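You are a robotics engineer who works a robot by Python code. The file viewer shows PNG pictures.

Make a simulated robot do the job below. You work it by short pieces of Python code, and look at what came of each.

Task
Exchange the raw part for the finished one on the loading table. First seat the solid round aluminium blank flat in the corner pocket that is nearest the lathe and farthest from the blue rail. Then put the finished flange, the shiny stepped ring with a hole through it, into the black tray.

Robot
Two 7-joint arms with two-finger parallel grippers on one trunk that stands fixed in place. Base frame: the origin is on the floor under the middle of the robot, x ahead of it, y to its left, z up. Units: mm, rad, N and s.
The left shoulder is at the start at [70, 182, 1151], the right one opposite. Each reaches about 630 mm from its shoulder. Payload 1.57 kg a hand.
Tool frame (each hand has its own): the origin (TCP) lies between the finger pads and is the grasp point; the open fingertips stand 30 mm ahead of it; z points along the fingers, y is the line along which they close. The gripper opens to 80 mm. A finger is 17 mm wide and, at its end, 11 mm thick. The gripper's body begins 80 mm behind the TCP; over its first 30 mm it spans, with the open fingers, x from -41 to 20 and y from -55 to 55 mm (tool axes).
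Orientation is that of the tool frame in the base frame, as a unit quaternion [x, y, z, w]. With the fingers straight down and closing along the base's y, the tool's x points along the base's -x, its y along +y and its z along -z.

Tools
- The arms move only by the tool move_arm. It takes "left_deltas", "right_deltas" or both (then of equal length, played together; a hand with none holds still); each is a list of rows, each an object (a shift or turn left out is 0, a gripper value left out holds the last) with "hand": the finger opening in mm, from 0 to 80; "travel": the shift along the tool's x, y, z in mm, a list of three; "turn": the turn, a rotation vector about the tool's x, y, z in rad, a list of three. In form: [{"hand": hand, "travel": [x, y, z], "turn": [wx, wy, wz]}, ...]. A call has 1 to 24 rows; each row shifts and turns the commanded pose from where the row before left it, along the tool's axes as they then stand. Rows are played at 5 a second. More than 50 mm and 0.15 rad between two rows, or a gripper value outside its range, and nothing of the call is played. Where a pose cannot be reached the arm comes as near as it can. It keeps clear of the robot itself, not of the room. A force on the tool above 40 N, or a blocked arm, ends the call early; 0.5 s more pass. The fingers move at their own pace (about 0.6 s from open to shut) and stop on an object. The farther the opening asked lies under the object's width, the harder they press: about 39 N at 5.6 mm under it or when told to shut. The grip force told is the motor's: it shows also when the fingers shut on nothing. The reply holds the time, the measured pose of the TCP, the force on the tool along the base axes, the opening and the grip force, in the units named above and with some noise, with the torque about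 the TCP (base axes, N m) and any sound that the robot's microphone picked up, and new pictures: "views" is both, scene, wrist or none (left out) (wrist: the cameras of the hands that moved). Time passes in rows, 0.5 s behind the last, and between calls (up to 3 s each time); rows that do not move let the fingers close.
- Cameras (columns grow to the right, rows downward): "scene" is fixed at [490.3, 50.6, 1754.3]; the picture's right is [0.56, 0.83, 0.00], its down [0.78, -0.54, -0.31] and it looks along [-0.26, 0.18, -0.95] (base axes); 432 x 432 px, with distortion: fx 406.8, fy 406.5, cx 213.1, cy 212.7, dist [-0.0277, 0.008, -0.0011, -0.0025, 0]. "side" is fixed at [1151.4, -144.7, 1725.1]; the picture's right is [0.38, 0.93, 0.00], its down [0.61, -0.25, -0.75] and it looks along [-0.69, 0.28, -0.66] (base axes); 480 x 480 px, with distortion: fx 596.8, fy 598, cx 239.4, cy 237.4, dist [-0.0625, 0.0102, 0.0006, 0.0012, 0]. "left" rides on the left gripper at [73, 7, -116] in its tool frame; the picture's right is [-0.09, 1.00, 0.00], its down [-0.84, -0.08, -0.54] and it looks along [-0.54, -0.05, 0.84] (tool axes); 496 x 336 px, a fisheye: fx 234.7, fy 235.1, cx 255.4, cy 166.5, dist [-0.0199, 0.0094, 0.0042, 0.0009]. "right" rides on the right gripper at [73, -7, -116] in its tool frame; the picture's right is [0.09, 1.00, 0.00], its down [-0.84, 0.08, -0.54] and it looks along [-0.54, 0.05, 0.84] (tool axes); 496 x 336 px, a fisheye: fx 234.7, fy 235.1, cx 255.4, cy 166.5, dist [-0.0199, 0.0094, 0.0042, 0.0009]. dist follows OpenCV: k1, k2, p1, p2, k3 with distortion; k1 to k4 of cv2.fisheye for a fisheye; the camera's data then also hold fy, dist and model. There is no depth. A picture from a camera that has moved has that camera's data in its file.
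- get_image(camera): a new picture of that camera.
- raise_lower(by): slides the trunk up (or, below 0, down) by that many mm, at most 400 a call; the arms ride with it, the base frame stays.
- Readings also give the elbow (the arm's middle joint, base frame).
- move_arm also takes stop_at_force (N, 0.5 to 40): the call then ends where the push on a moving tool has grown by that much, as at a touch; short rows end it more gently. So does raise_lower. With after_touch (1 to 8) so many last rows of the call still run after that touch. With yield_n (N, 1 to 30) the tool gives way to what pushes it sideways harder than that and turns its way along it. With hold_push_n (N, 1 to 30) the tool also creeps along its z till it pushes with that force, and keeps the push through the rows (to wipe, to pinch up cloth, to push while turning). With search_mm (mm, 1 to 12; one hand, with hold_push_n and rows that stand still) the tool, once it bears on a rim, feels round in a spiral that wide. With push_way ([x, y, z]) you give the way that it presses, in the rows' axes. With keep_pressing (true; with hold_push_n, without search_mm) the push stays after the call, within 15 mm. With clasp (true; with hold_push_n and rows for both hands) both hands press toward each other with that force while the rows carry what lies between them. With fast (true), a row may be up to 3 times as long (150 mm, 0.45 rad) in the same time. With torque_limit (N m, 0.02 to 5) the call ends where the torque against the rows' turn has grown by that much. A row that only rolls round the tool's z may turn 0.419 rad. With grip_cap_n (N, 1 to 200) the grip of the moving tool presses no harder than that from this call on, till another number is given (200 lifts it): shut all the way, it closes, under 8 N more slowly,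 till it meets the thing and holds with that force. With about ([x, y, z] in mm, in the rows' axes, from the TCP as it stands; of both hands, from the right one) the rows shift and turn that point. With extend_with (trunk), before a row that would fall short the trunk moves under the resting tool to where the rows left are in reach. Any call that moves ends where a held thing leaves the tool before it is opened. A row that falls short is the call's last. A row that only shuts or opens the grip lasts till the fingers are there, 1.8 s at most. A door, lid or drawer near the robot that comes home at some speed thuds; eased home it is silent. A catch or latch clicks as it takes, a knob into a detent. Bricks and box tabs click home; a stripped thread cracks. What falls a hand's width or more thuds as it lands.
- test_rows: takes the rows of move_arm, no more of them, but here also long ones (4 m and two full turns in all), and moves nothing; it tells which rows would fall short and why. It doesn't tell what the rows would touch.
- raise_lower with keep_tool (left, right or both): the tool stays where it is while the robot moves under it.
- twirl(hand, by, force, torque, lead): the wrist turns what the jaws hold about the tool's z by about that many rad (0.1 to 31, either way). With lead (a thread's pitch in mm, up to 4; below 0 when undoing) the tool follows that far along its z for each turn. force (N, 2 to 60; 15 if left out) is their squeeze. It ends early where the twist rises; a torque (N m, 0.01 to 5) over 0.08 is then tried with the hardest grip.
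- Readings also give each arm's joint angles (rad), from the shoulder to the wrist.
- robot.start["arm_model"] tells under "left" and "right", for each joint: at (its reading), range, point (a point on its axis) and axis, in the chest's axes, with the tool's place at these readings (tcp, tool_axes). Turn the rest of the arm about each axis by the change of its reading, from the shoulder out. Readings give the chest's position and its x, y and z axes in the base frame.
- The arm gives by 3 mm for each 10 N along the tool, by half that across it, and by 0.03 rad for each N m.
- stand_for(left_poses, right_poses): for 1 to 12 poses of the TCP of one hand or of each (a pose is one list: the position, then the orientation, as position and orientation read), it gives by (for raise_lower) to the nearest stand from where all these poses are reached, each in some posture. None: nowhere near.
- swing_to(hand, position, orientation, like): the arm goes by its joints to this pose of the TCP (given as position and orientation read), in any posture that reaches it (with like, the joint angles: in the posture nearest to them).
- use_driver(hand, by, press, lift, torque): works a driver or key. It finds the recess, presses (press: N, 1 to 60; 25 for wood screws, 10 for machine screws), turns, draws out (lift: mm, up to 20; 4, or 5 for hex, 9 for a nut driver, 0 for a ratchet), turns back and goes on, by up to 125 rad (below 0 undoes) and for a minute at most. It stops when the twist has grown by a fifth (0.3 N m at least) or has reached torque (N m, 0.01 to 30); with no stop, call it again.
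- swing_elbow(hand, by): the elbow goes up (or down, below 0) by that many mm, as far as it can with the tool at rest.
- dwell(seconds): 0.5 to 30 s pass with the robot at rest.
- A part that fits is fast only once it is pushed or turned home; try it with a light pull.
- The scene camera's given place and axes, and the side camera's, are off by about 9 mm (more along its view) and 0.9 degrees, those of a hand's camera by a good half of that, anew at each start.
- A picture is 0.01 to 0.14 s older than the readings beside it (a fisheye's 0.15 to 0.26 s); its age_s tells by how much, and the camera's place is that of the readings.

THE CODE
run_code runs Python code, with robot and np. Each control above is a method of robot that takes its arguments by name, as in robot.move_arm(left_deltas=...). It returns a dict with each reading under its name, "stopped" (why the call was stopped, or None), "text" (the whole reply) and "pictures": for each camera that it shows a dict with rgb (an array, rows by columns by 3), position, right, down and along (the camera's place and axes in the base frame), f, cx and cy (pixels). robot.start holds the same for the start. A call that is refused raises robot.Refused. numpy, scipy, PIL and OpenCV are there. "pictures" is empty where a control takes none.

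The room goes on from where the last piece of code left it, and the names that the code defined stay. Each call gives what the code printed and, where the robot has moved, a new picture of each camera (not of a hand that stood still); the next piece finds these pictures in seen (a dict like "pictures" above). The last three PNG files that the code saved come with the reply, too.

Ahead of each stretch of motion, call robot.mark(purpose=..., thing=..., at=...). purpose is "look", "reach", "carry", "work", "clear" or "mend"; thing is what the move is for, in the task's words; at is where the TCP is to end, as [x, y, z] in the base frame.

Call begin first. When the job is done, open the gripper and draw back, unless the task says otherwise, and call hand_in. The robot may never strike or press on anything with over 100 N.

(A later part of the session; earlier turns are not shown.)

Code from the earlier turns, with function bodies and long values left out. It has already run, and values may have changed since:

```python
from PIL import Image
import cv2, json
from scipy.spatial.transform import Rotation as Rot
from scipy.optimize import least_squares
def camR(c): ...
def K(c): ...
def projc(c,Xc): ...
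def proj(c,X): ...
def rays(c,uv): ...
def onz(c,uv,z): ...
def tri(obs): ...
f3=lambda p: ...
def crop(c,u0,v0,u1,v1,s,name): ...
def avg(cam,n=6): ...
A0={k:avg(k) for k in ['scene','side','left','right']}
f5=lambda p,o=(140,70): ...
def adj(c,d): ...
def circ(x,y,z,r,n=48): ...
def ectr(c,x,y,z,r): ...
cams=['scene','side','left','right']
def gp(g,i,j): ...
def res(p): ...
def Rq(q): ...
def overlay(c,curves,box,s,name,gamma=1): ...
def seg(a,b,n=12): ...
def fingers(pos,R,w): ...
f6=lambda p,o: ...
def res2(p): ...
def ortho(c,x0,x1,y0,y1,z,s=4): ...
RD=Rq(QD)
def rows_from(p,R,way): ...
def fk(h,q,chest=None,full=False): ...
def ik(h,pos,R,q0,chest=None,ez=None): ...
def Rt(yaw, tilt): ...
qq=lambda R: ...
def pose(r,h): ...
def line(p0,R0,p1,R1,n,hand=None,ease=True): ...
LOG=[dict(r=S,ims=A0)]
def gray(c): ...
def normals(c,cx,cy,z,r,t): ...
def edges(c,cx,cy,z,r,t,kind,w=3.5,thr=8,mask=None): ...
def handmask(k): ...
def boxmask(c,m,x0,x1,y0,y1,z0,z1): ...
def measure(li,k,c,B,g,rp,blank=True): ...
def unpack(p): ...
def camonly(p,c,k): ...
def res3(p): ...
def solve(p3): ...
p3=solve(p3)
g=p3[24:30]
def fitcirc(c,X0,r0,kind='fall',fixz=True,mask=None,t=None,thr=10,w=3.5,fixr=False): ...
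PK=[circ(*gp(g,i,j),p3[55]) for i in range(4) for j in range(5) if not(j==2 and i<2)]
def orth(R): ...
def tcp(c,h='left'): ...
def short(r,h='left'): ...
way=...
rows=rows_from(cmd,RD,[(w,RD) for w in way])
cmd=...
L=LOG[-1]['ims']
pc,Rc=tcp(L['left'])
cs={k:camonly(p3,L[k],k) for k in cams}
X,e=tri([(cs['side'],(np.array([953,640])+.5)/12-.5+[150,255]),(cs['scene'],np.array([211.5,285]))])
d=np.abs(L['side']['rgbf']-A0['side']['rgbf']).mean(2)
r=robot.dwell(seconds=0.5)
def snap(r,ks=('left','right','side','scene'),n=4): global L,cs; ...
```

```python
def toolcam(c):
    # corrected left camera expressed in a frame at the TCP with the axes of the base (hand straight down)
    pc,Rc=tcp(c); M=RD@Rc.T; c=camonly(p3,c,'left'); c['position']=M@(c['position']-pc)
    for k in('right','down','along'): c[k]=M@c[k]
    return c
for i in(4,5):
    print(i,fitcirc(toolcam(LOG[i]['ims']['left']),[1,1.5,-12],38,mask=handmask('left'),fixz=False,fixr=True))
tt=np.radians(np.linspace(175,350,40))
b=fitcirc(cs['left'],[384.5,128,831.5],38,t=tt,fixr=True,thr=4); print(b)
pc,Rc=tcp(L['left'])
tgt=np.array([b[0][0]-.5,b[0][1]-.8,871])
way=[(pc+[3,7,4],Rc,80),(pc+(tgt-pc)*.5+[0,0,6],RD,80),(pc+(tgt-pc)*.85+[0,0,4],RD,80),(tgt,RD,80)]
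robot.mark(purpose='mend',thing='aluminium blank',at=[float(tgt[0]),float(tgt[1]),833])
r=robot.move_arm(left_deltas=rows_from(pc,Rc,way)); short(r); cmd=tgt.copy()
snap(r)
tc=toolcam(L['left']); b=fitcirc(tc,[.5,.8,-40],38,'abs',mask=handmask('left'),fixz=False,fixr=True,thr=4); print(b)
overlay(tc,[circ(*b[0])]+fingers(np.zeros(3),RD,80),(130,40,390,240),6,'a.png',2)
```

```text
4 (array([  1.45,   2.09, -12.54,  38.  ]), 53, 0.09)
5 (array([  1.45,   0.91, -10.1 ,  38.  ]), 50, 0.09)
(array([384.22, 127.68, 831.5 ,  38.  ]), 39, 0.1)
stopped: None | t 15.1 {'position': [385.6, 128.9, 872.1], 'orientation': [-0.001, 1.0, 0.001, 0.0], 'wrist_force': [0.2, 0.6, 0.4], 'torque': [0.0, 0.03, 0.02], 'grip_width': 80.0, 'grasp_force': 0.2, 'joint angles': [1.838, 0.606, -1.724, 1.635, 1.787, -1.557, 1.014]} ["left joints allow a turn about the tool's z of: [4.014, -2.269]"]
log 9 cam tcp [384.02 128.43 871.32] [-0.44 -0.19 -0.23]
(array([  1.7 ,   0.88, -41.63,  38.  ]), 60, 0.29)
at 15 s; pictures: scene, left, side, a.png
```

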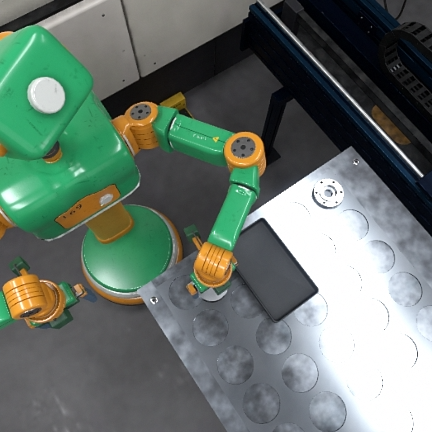

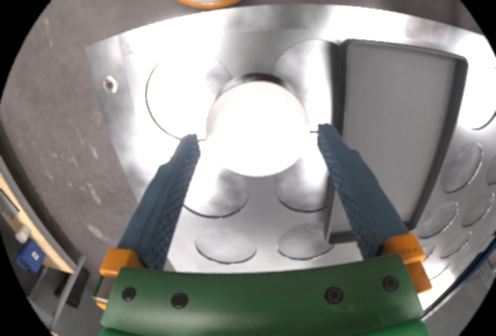

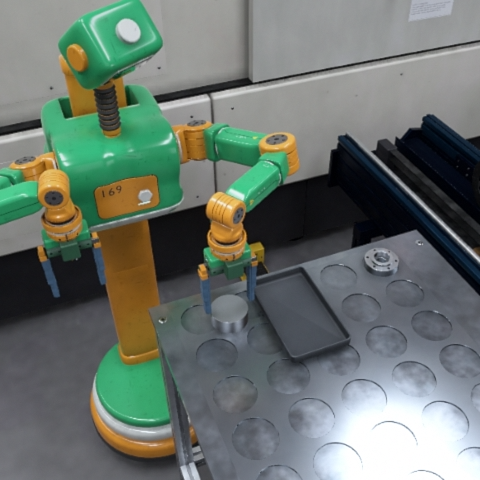

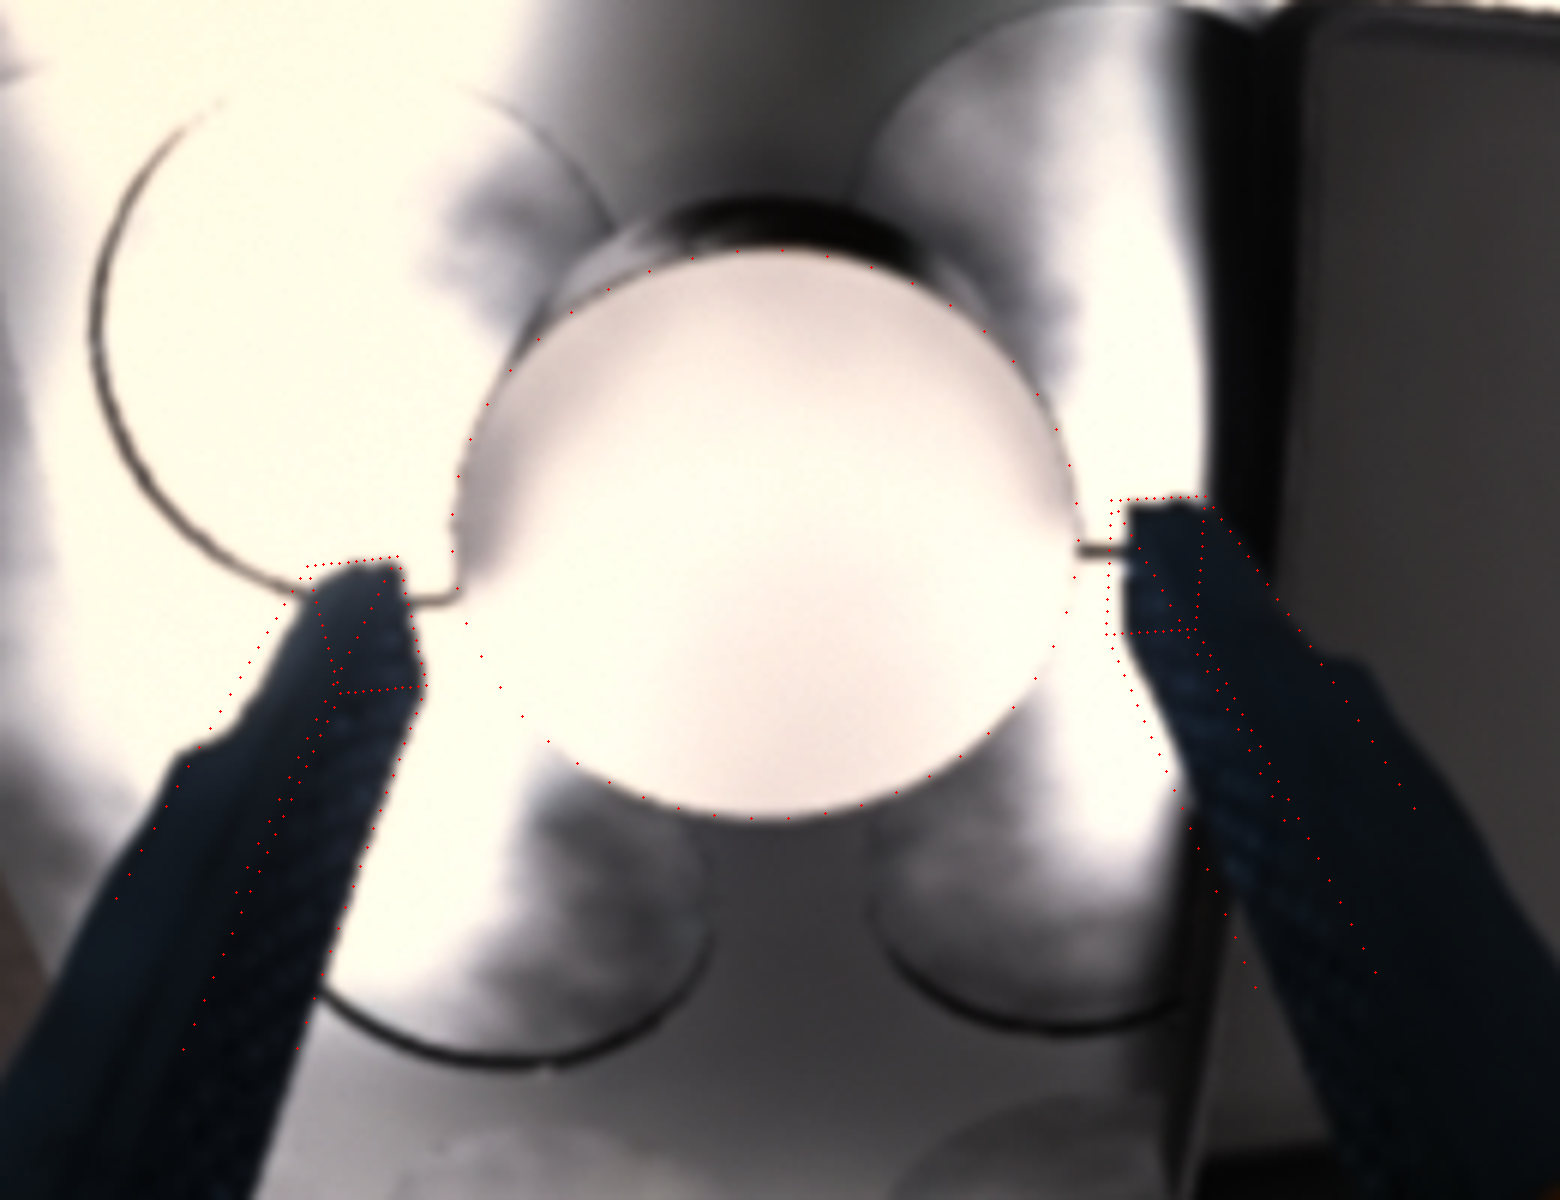

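```python
def rel(R,ds,hand=None):
    out=[]
    for d in ds:
        row={'travel':[float(a) for a in R.T@np.array(d,float)]}
        if hand is not None: row['hand']=hand
        out.append(row)
    return out
r=robot.move_arm(left_deltas=rel(RD,[(0.7,0,-10),(0,0,-14),(0,0,-14.5)]),stop_at_force=6); short(r)
if r['stopped'] is None:
    snap(r,('left',),2)
    print(fitcirc(toolcam(L['left']),[.5,.8,-2],38,'fall',fixz=False,fixr=True,thr=6))
    r=robot.move_arm(left_deltas=[{'hand':0}]); short(r)
    snap(r,('left',),2)
    print(fitcirc(toolcam(L['left']),[.5,.8,-2],38,'fall',fixz=False,fixr=True,thr=6))
    if r['left_grip_width']>70:
        robot.mark(purpose='carry',thing='aluminium blank',at=[362.5,71.5,831])
        r=robot.move_arm(left_deltas=rel(RD,[(0,0,3),(0,0,4),(-1,-2,3)])); short(r)
        snap(r)
        tc=toolcam(L['left']); b=fitcirc(tc,[.5,.8,-2],38,'fall',fixz=False,fixr=True,thr=6); print(b)
        overlay(tc,[circ(*b[0])],(130,40,390,240),6,'a.png',1.5)
        overlay(cs['right'],PK[:1],(340,120,480,260),8,'b.png')
```

```text
stopped: None | t 17.0 {'position': [385.7, 128.2, 833.6], 'orientation': [-0.001, 1.0, 0.001, 0.0], 'wrist_force': [-0.2, 0.5, -0.4], 'torque': [0.04, -0.02, -0.02], 'grip_width': 80.0, 'grasp_force': 0.2, 'joint angles': [1.742, 0.607, -1.761, 1.653, 1.7, -1.468, 1.028]} ["left joints allow a turn about the tool's z of: [4.014, -1.92]"]
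log 10 cam tcp [385.66 129.35 832.78] [ 2.41 -1.26  2.29]
(array([ 1.26,  0.43, -5.11, 38.  ]), 59, 0.17)
stopped: None | t 18.7 {'position': [386.6, 130.4, 831.2], 'orientation': [-0.001, 1.0, 0.001, 0.0], 'wrist_force': [-0.3, -0.6, -0.2], 'torque': [-0.08, -0.09, 0.03], 'grip_width': 75.4, 'grasp_force': 38.9, 'joint angles': [1.74, 0.613, -1.761, 1.651, 1.7, -1.468, 1.023]} ["left joints allow a turn about the tool's z of: [4.014, -1.92]"]
log 11 cam tcp [386.34 129.47 831.27] [-0.39  0.51  0.28]
(array([ 1.04,  0.95, -2.7 , 38.  ]), 60, 0.2)
stopped: None | t 19.7 {'position': [386.5, 128.2, 843.2], 'orientation': [-0.001, 1.0, 0.001, 0.0], 'wrist_force': [0.3, 0.3, -3.6], 'torque': [0.03, 0.02, 0.06], 'grip_width': 75.4, 'grasp_force': 39.1, 'joint angles': [1.763, 0.607, -1.745, 1.653, 1.721, -1.494, 1.028]} ["left joints allow a turn about the tool's z of: [4.014, -1.92]"]
log 12 cam tcp [384.93 126.67 842.36] [-1.52  0.63  0.59]
(array([ 1.07,  0.95, -2.76, 38.  ]), 59, 0.2)
at 20 s; pictures: scene, left, side, a.png, b.png
```

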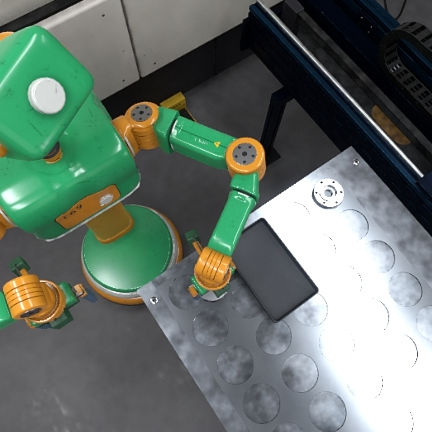

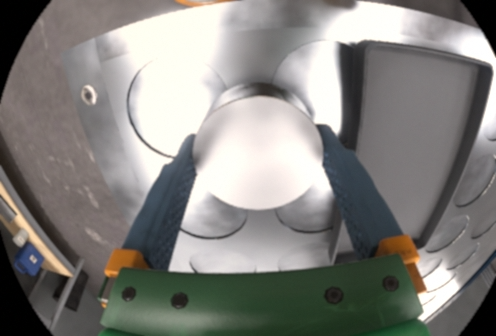

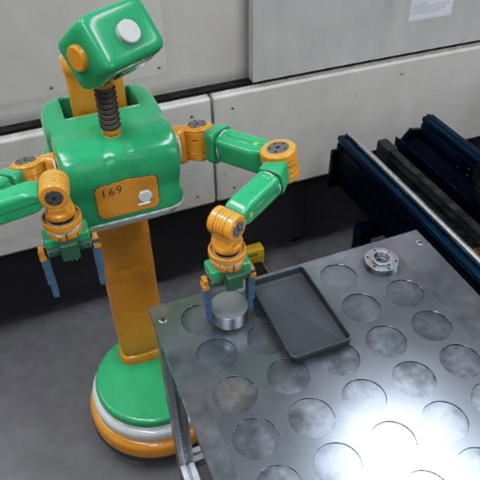

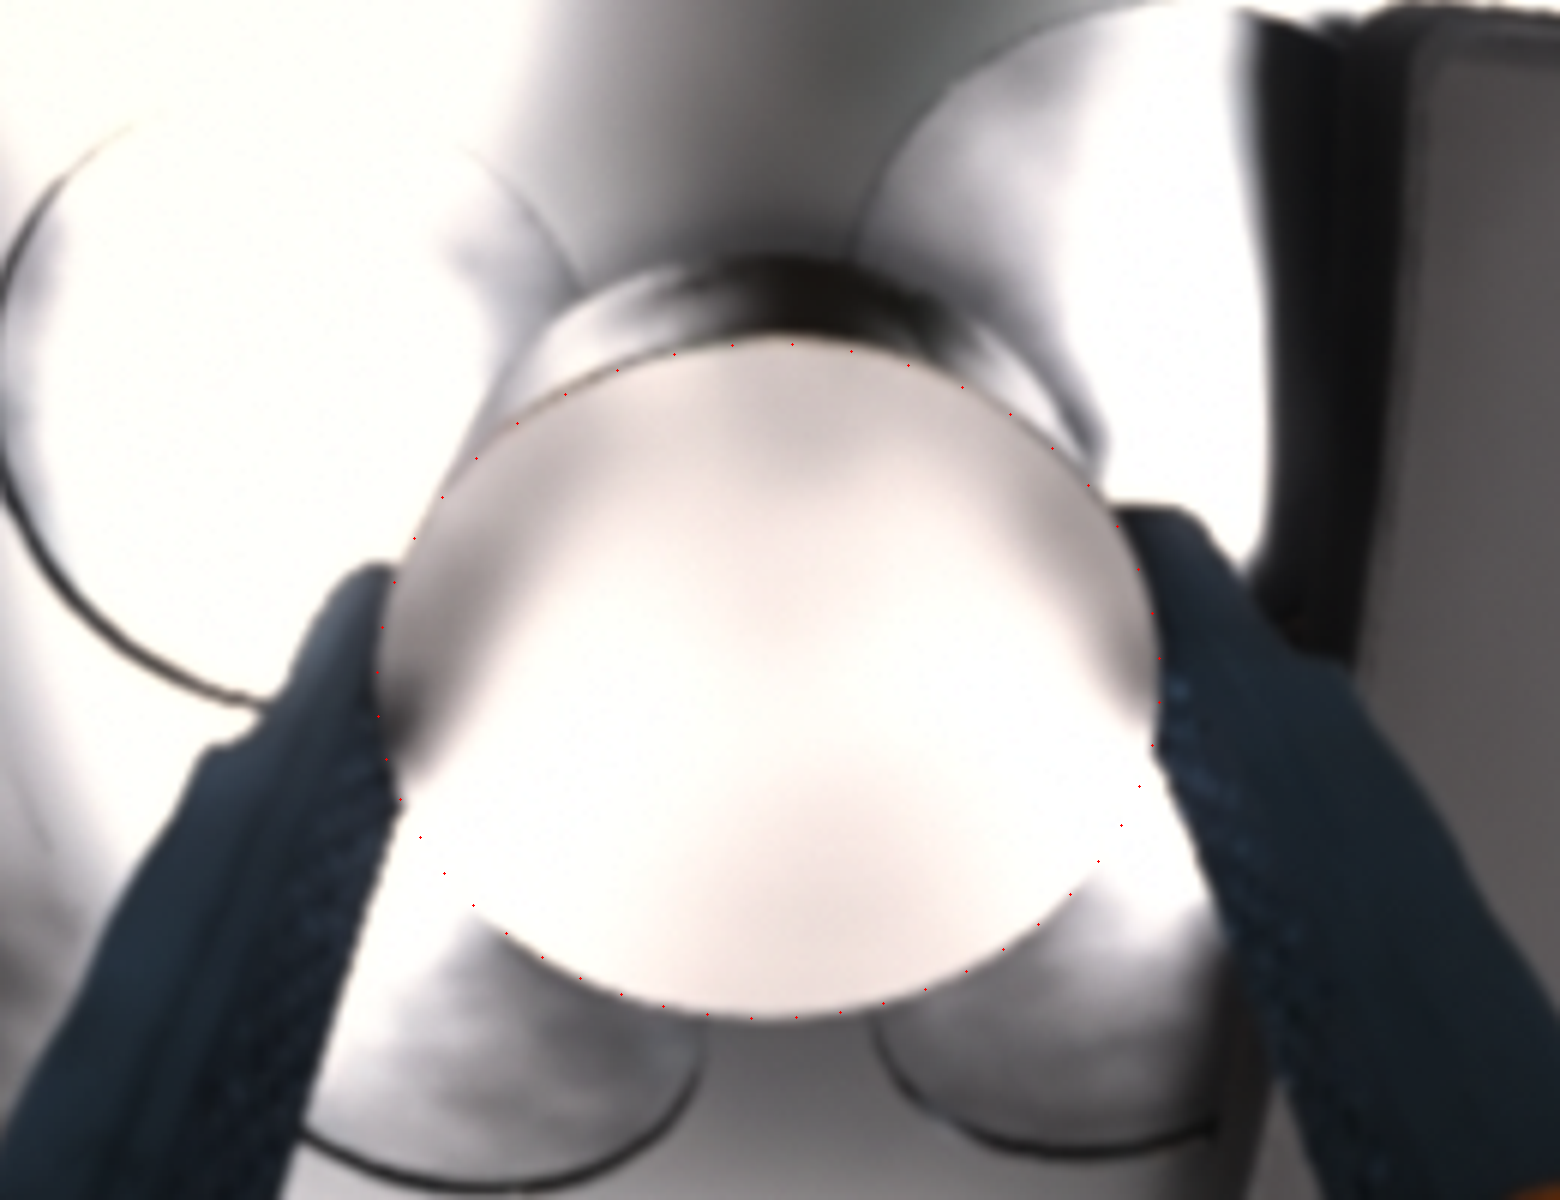

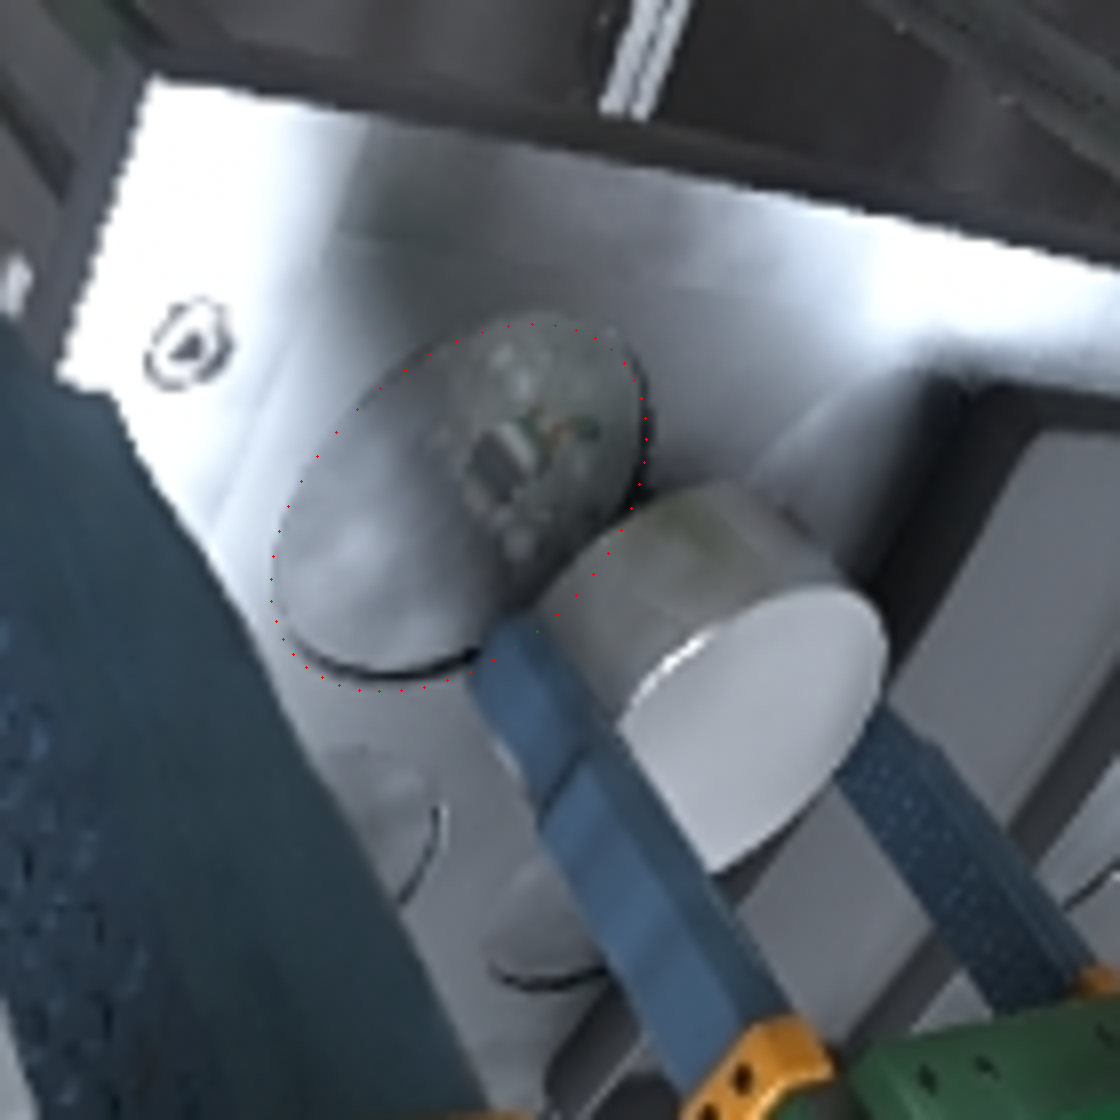

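```python
pc,Rc=tcp(L['left'])
pk=fitcirc(tc,[g[0]-pc[0],g[1]-pc[1],797-pc[2]],40.3,'dark',t=np.radians(np.linspace(205,345,40)),thr=4,fixr=True); print(pk, g[:2]-pc[:2])
d=np.r_[pk[0][:2]-[0.5,0.95],0]; print(d)
assert np.linalg.norm(d[:2]-(g[:2]-pc[:2]))<4
fr=np.array([.06,.12,.16,.17,.17,.16,.11,.05]); dz=[1,0,0,0,-.5,-1,-1.5,-2]
r=robot.move_arm(left_deltas=rel(RD,[d*f+[0,0,z] for f,z in zip(fr,dz)])); short(r)
snap(r); pc,Rc=tcp(L['left'])
tc=toolcam(L['left']); b=fitcirc(tc,[1,.9,-2.7],38,'fall',fixz=False,fixr=True,thr=6); print(b)
for ij in[(1,0),(0,1),(1,1),(2,0)]:
    X=gp(g,*ij)-pc; X[2]=797-pc[2]; dd=X-tc['position']; az=np.arctan2(dd[1],dd[0])
    try:
        f=fitcirc(tc,X,40.3,'dark',t=az+np.linspace(-1.4,1.4,40),thr=4,fixr=True,mask=handmask('left')); print(ij,f,'-> pocket00',f[0][:2]-(gp(g,*ij)-gp(g,0,0))[:2])
    except Exception as e: print(ij,e)
overlay(cs['left'],PK,(130,40,430,280),5,'a.png',1.5)
overlay(cs['right'],PK[:1]+[circ(g[0],g[1],pc[2]-.5,38)],(340,120,480,260),8,'b.png')
overlay(cs['side'],PK[:1]+[circ(g[0],g[1],pc[2]-.5,38)],(160,265,250,355),12,'c.png',.8)
```

```text
(array([-21.2 , -57.46, -45.36,  40.3 ]), 39, 0.2) [-22.25 -54.45]
[-21.7  -58.41   0.  ]
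Traceback (most recent call last):
  File "code19", line 5, in <module>
    assert np.linalg.norm(d[:2]-(g[:2]-pc[:2]))<4
           ^^^^^^^^^^^^^^^^^^^^^^^^^^^^^^^^^^^^^^
AssertionError
at 20 s; pictures: none, as the robot has not moved
```

```python
def locate(c,k,extra_mask=None,verbose=True):
    c0=c; d=np.zeros(6)
    for it,w in enumerate([6,3,2.5]):
        c=adj(c0,d); m=handmask(k) if k in('left','right') else np.zeros(c['rgb'].shape[:2],np.uint8)
        m=boxmask(c,m,320,538,195,324,800,822)
        if extra_mask is not None: m=m|extra_mask
        O=[]
        for i in range(5):
            for j in range(5):
                if (i,j)==(0,4): continue
                X=gp(g,i,j); dd=X-c['position']; az=np.arctan2(dd[1],dd[0])
                if k=='left' and np.linalg.norm(dd[:2])>330: continue
                for a in edges(c,X[0],X[1],X[2]-1.2,p3[55],az+np.linspace(-1.35,1.35,20),'dark',w=w,thr=6,mask=m):
                    O.append((X[0]+p3[55]*np.cos(a[0]),X[1]+p3[55]*np.sin(a[0]),X[2]-1.2,*a[1:]))
        O=np.array(O)
        s=least_squares(lambda d:np.r_[((proj(adj(c0,d),O[:,:3])-O[:,3:5])*O[:,5:7]).sum(1)/.4,d/[2,2,2,.003,.003,.003]],d,loss='soft_l1',x_scale='jac'); d=s.x
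    c=adj(c0,d)
    if verbose: print(k,'shift',c['position']-c0['position'],d[3:]*1000,len(O),np.median(np.abs(s.fun))*.4)
    return c
mb=np.zeros((336,496),np.uint8); cv2.circle(mb,(258,148),72,1,-1)
cl=locate(cs['left'],'left',mb)
bl=fitcirc(cl,pc+[1,1,-2.7]+cl['position']-cs['left']['position'],37.6,'fall',fixz=False,fixr=True,thr=6); print(bl)
print(fitcirc(cl,[g[0],g[1],g[2]-1.2],40.4,'dark',t=np.radians(np.linspace(205,345,40)),thr=4,fixr=True))
cr=locate(cs['right'],'right')
for z in(838,840,842):
    print(fitcirc(cr,[385,128,z],38,'fall',thr=6,w=4),fitcirc(cs['side'],[385,128,z],38,'abs',thr=4,w=2.5))
overlay(cl,PK,(90,30,420,280),4,'a.png',1.5)
```

```text
left shift [-0.55  1.16 -2.47] [-0.47  0.28 -3.53] 48 0.11439217007707887
(array([384.75, 128.81, 838.35,  37.6 ]), 59, 0.2)
(array([362.59,  72.1 , 797.37,  40.4 ]), 39, 0.1)
right shift [1.8  0.9  0.87] [-0.13 -1.82  1.51] 98 0.21316329190275793
(array([386.78, 130.03, 838.  ,  39.1 ]), 52, 0.19) (array([381.89, 129.92, 838.  ,  38.12]), 70, 0.3)
(array([384.94, 127.11, 840.  ,  38.71]), 52, 0.2) (array([383.64, 129.29, 840.  ,  38.05]), 70, 0.31)
(array([383.05, 124.23, 842.  ,  38.28]), 52, 0.2) (array([385.39, 128.66, 842.  ,  37.96]), 70, 0.31)
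at 20 s; pictures: a.png
```

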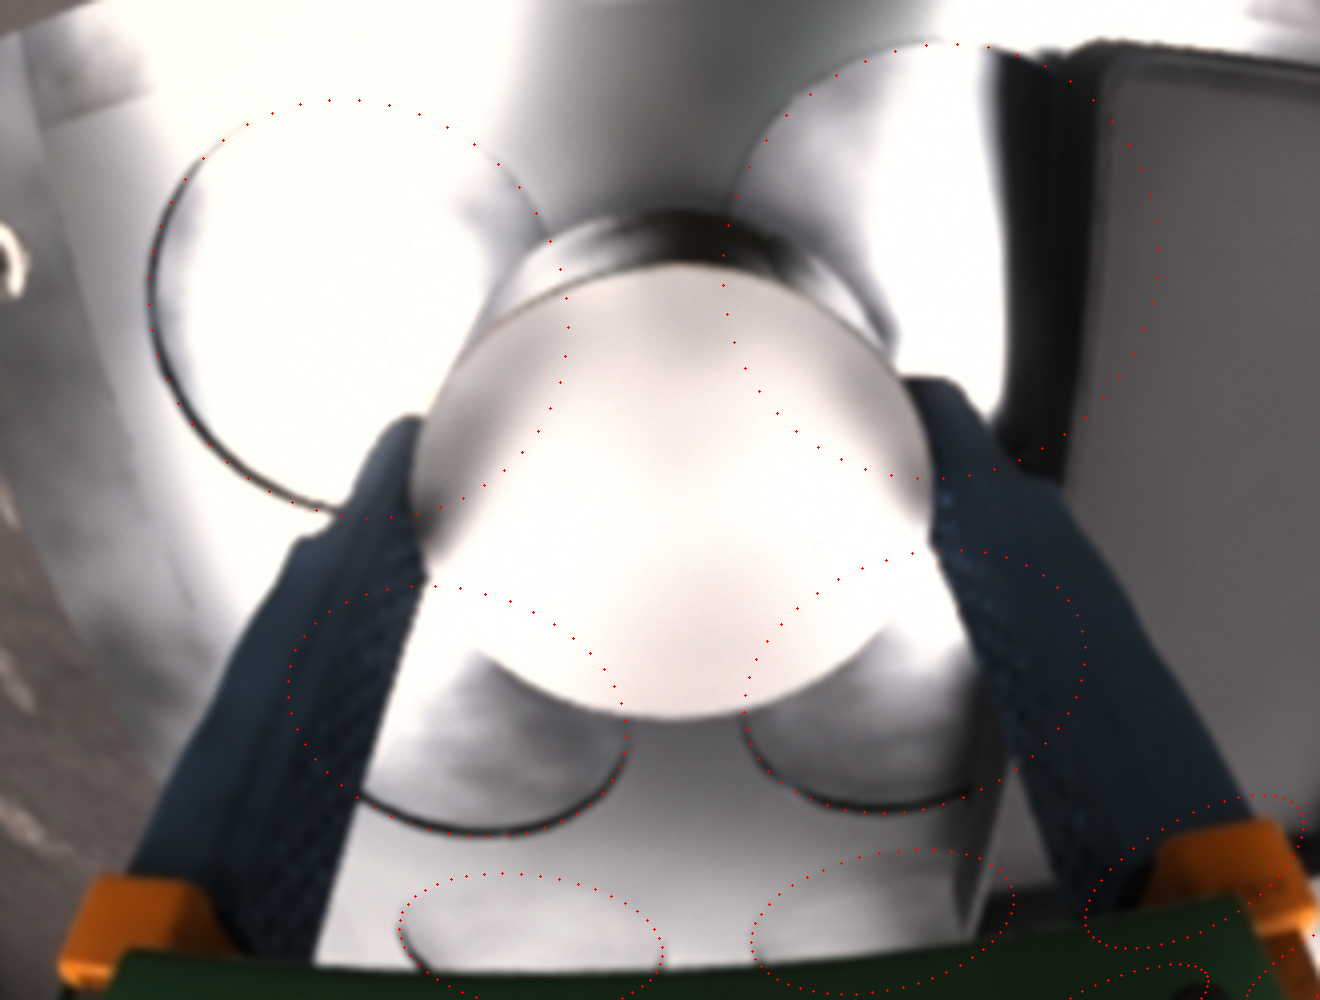

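```python
d=np.array([-22.1,-56.2,0])
fr=np.array([.06,.12,.16,.18,.18,.16,.10,.04]); dz=[1,0,0,0,-.5,-1,-1.5,-1.5]
r=robot.move_arm(left_deltas=rel(RD,[d*f+[0,0,z] for f,z in zip(fr,dz)]+[(0,0,0)])); short(r)
snap(r); pc,Rc=tcp(L['left'])
print(fitcirc(toolcam(L['left']),[1,.9,-2.7],38,'fall',fixz=False,fixr=True,thr=6))
cl=locate(cs['left'],'left',mb)
bl=fitcirc(cl,pc+[1,1,-2.7]+cl['position']-cs['left']['position'],37.6,'fall',fixz=False,fixr=True,thr=6); print(bl)
cr=locate(cs['right'],'right')
for z in(834,836,838):
    print(fitcirc(cr,[362.6,72.2,z],38,'abs',thr=6,w=3),fitcirc(cs['side'],[362.6,72.2,z],38,'abs',thr=4,w=2.5))
overlay(cl,PK,(130,40,430,280),5,'a.png',1.5)
overlay(cr,PK[:1]+[circ(g[0],g[1],bl[0][2]+1,38)],(340,120,480,260),8,'b.png')
overlay(cs['side'],PK[:1]+[circ(g[0],g[1],bl[0][2]+1,38)],(160,265,250,355),12,'c.png',.8)
```

```text
stopped: None | t 21.6 {'position': [364.7, 70.4, 840.4], 'orientation': [-0.001, 1.0, 0.001, 0.0], 'wrist_force': [-0.9, 0.7, -3.6], 'torque': [-0.02, 0.0, 0.01], 'grip_width': 75.4, 'grasp_force': 38.9, 'joint angles': [1.772, 0.428, -1.754, 1.691, 1.737, -1.452, 1.237]} ["left joints allow a turn about the tool's z of: [4.189, -1.745]"]
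log 13 cam tcp [364.47  70.63 838.67] [0.59 0.31 0.79]
(array([ 0.88,  1.02, -2.57, 38.  ]), 57, 0.2)
left shift [-0.1   0.57  2.09] [ 0.19 -0.2  -1.82] 24 0.1042813715244775
(array([364.43,  72.24, 839.38,  37.6 ]), 56, 0.2)
right shift [ 0.43 -2.31 -0.68] [-21.73   8.19 -30.27] 55 0.9299643241991569
(array([367.92,  75.76, 834.  ,  42.3 ]), 57, 0.45) (array([360.37,  71.39, 834.  ,  38.26]), 71, 0.28)
(array([366.12,  73.64, 836.  ,  41.65]), 58, 0.45) (array([362.17,  70.92, 836.  ,  38.18]), 71, 0.29)
(array([364.46,  71.27, 838.  ,  41.21]), 58, 0.45) (array([363.99,  70.42, 838.  ,  38.1 ]), 71, 0.31)
at 22 s; pictures: scene, left, side, a.png, b.png, c.png
```

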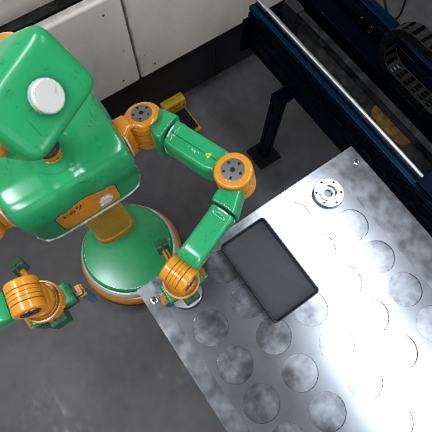

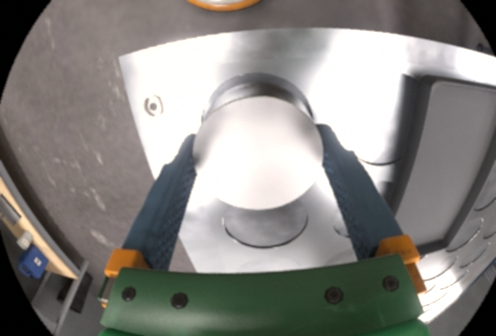

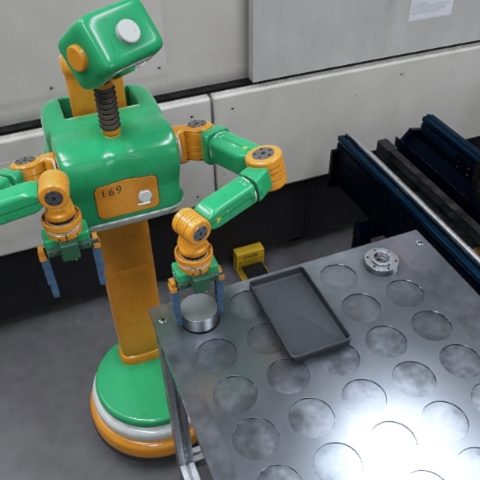

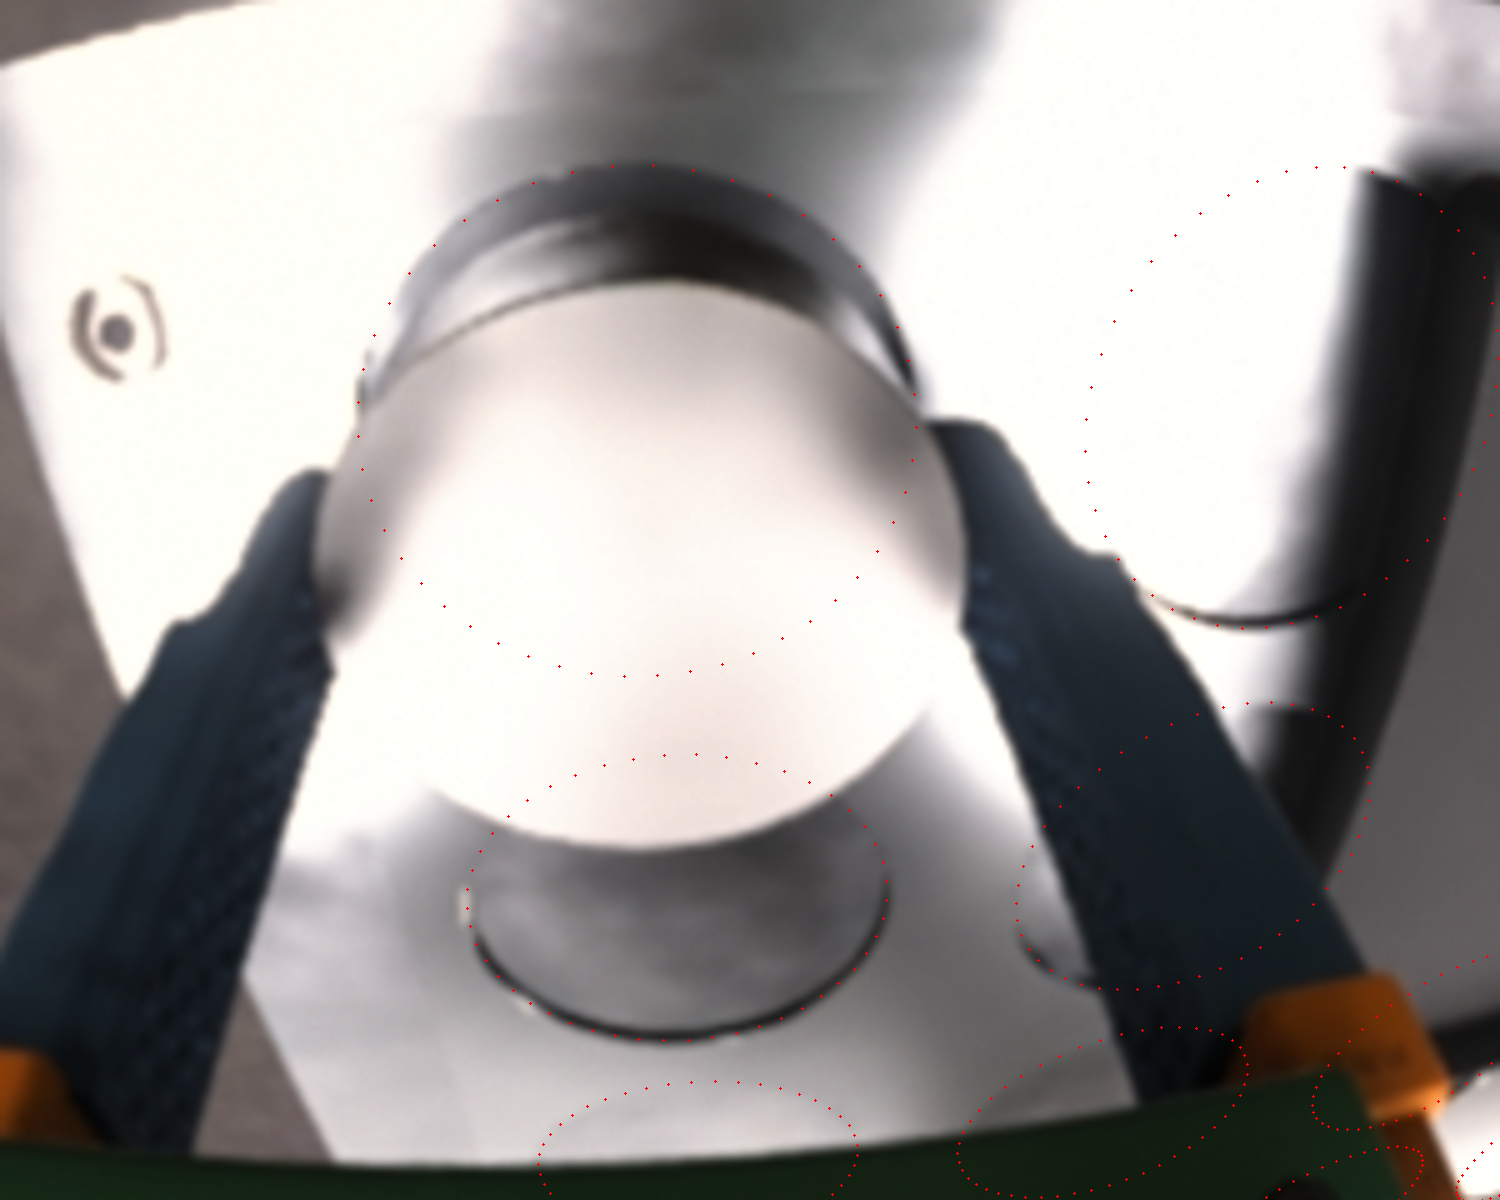

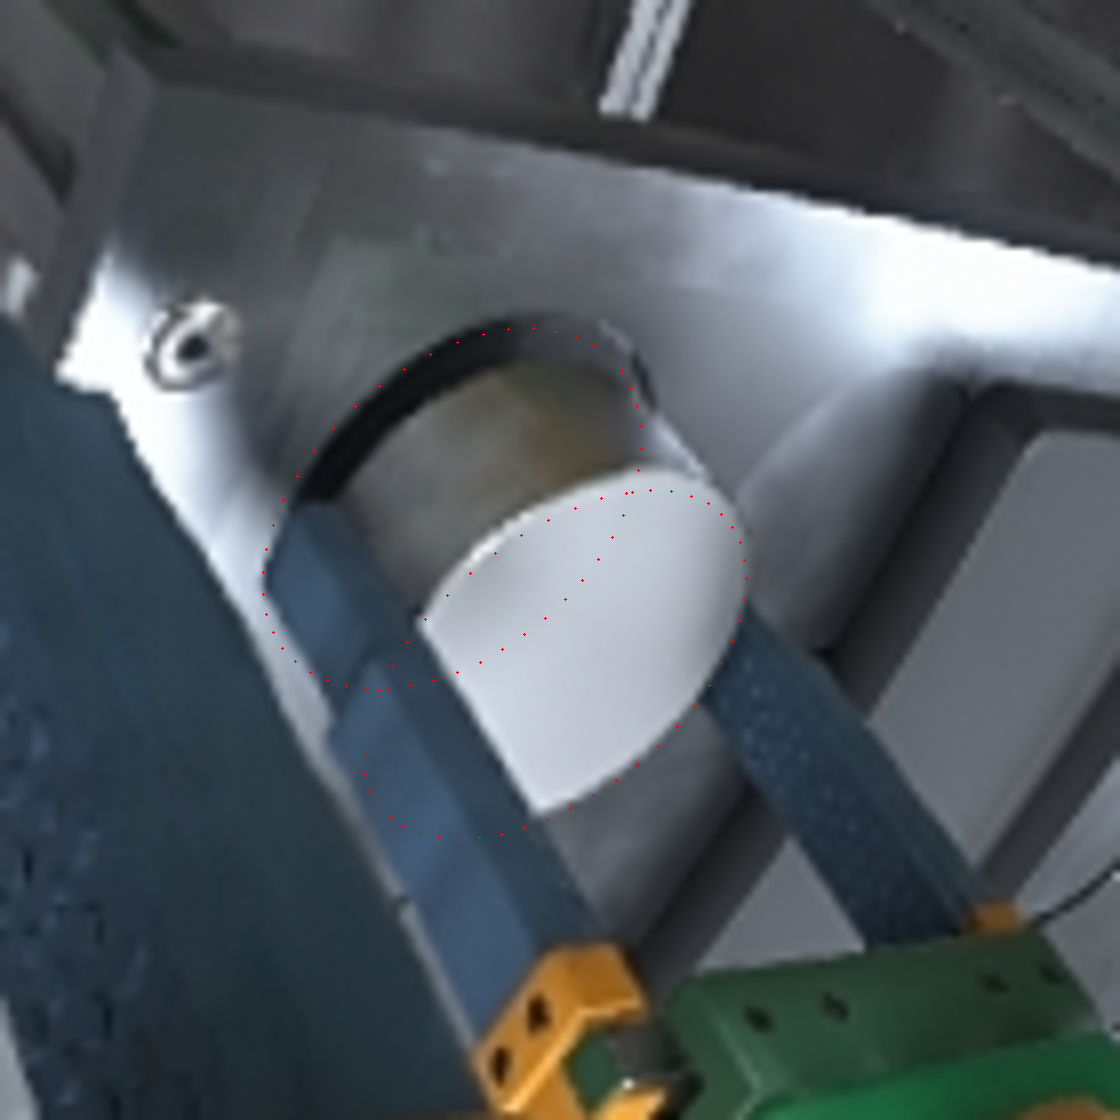

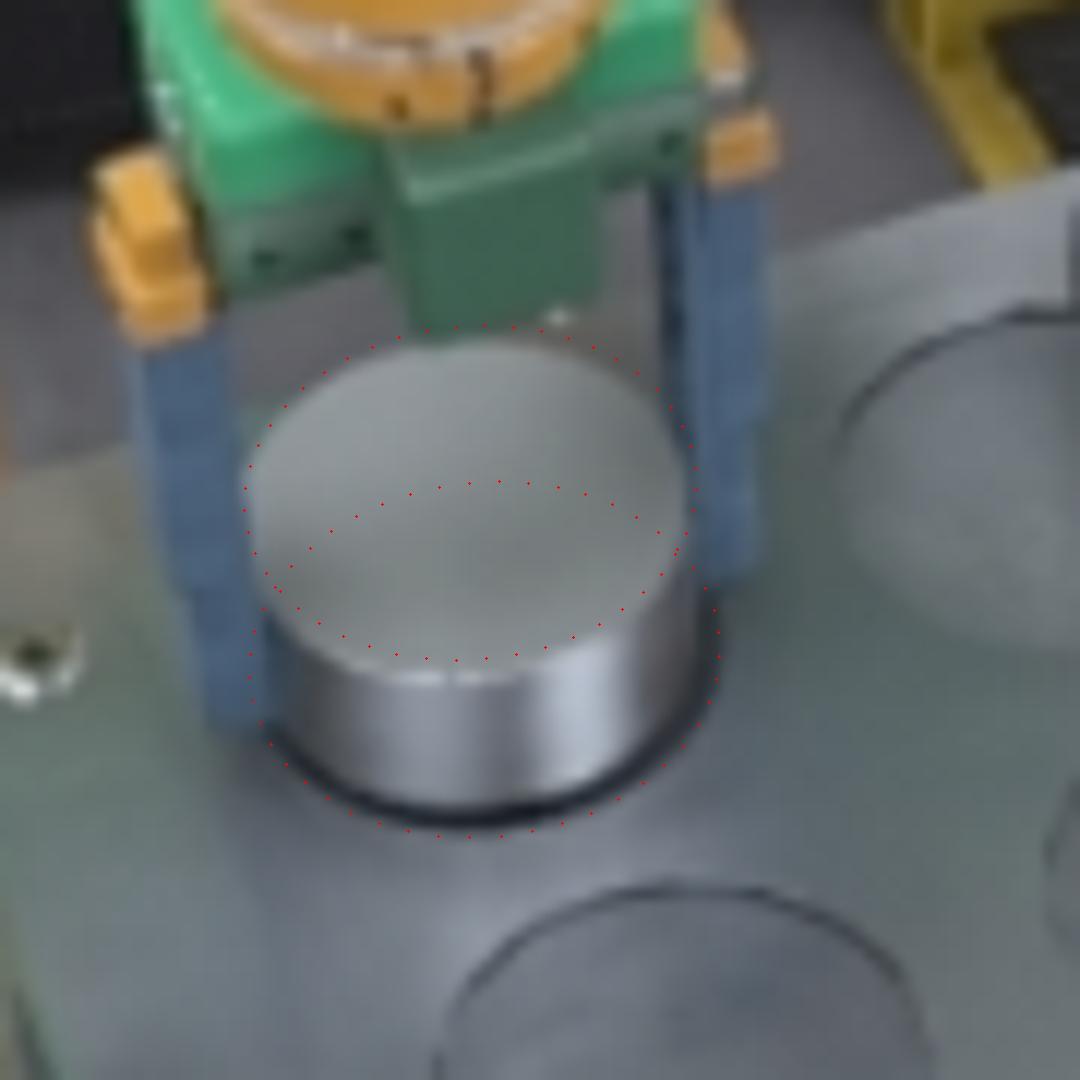

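```python
robot.mark(purpose='carry',thing='aluminium blank',at=[362.6,71.2,828.5])
r=robot.move_arm(left_deltas=rel(RD,[(-1.9,.5,-3),(0,0,-3),(0,0,-2),(0,0,-2),(0,0,-1.5),(0,0,-1.5),(0,0,-1.5),(0,0,-1.5)]),stop_at_force=5); short(r)
r=robot.dwell(seconds=0.5); short(r)
snap(r); pc,Rc=tcp(L['left'])
print(fitcirc(toolcam(L['left']),[1,.9,-2.7],38,'fall',fixz=False,fixr=True,thr=6))
cl=locate(cs['left'],'left',mb)
bl=fitcirc(cl,pc+[1,1,-2.7]+cl['position']-cs['left']['position'],37.6,'fall',fixz=False,fixr=True,thr=6); print(bl)
overlay(cl,PK,(130,40,430,280),5,'a.png',1.5)
overlay(cs['right'],[],(350,140,450,240),12,'b.png')
overlay(cs['side'],[],(160,265,250,355),12,'c.png',.8)
```

```text
stopped: stopped in row 5 (left hand): the force on the tool changed by as much as was asked; the commanded pose now lies on the row's line, as far along as the tool got | t 23.1 {'position': [361.3, 71.3, 832.5], 'orientation': [-0.001, 1.0, 0.0, -0.001], 'wrist_force': [0.3, -1.0, -1.4], 'torque': [-0.05, 0.06, -0.01], 'grip_width': 75.4, 'grasp_force': 39.1, 'joint angles': [1.754, 0.438, -1.761, 1.712, 1.721, -1.436, 1.25]} ["left joints allow a turn about the tool's z of: [4.189, -1.745]", "stopped in row 5 (left hand): the force on the tool changed by as much as was asked; the commanded pose now lies on the row's line, as far along as the tool got"]
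stopped: None | t 23.6 {'position': [361.3, 71.3, 832.5], 'orientation': [-0.001, 1.0, 0.0, -0.001], 'wrist_force': [1.0, -0.3, -2.0], 'torque': [-0.04, 0.06, -0.01], 'grip_width': 75.4, 'grasp_force': 39.4, 'joint angles': [1.754, 0.438, -1.761, 1.712, 1.721, -1.436, 1.251]} []
log 14 cam tcp [360.05  71.18 831.12] [-0.34  3.91  0.28]
(array([ 0.81,  1.03, -2.54, 38.  ]), 57, 0.2)
left shift [ 0.43 -0.99  2.02] [-0.58 -1.07 -1.66] 24 0.10475760454624693
(array([360.59,  71.1 , 831.72,  37.6 ]), 57, 0.2)
at 24 s; pictures: scene, left, side, a.png, b.png, c.png
```

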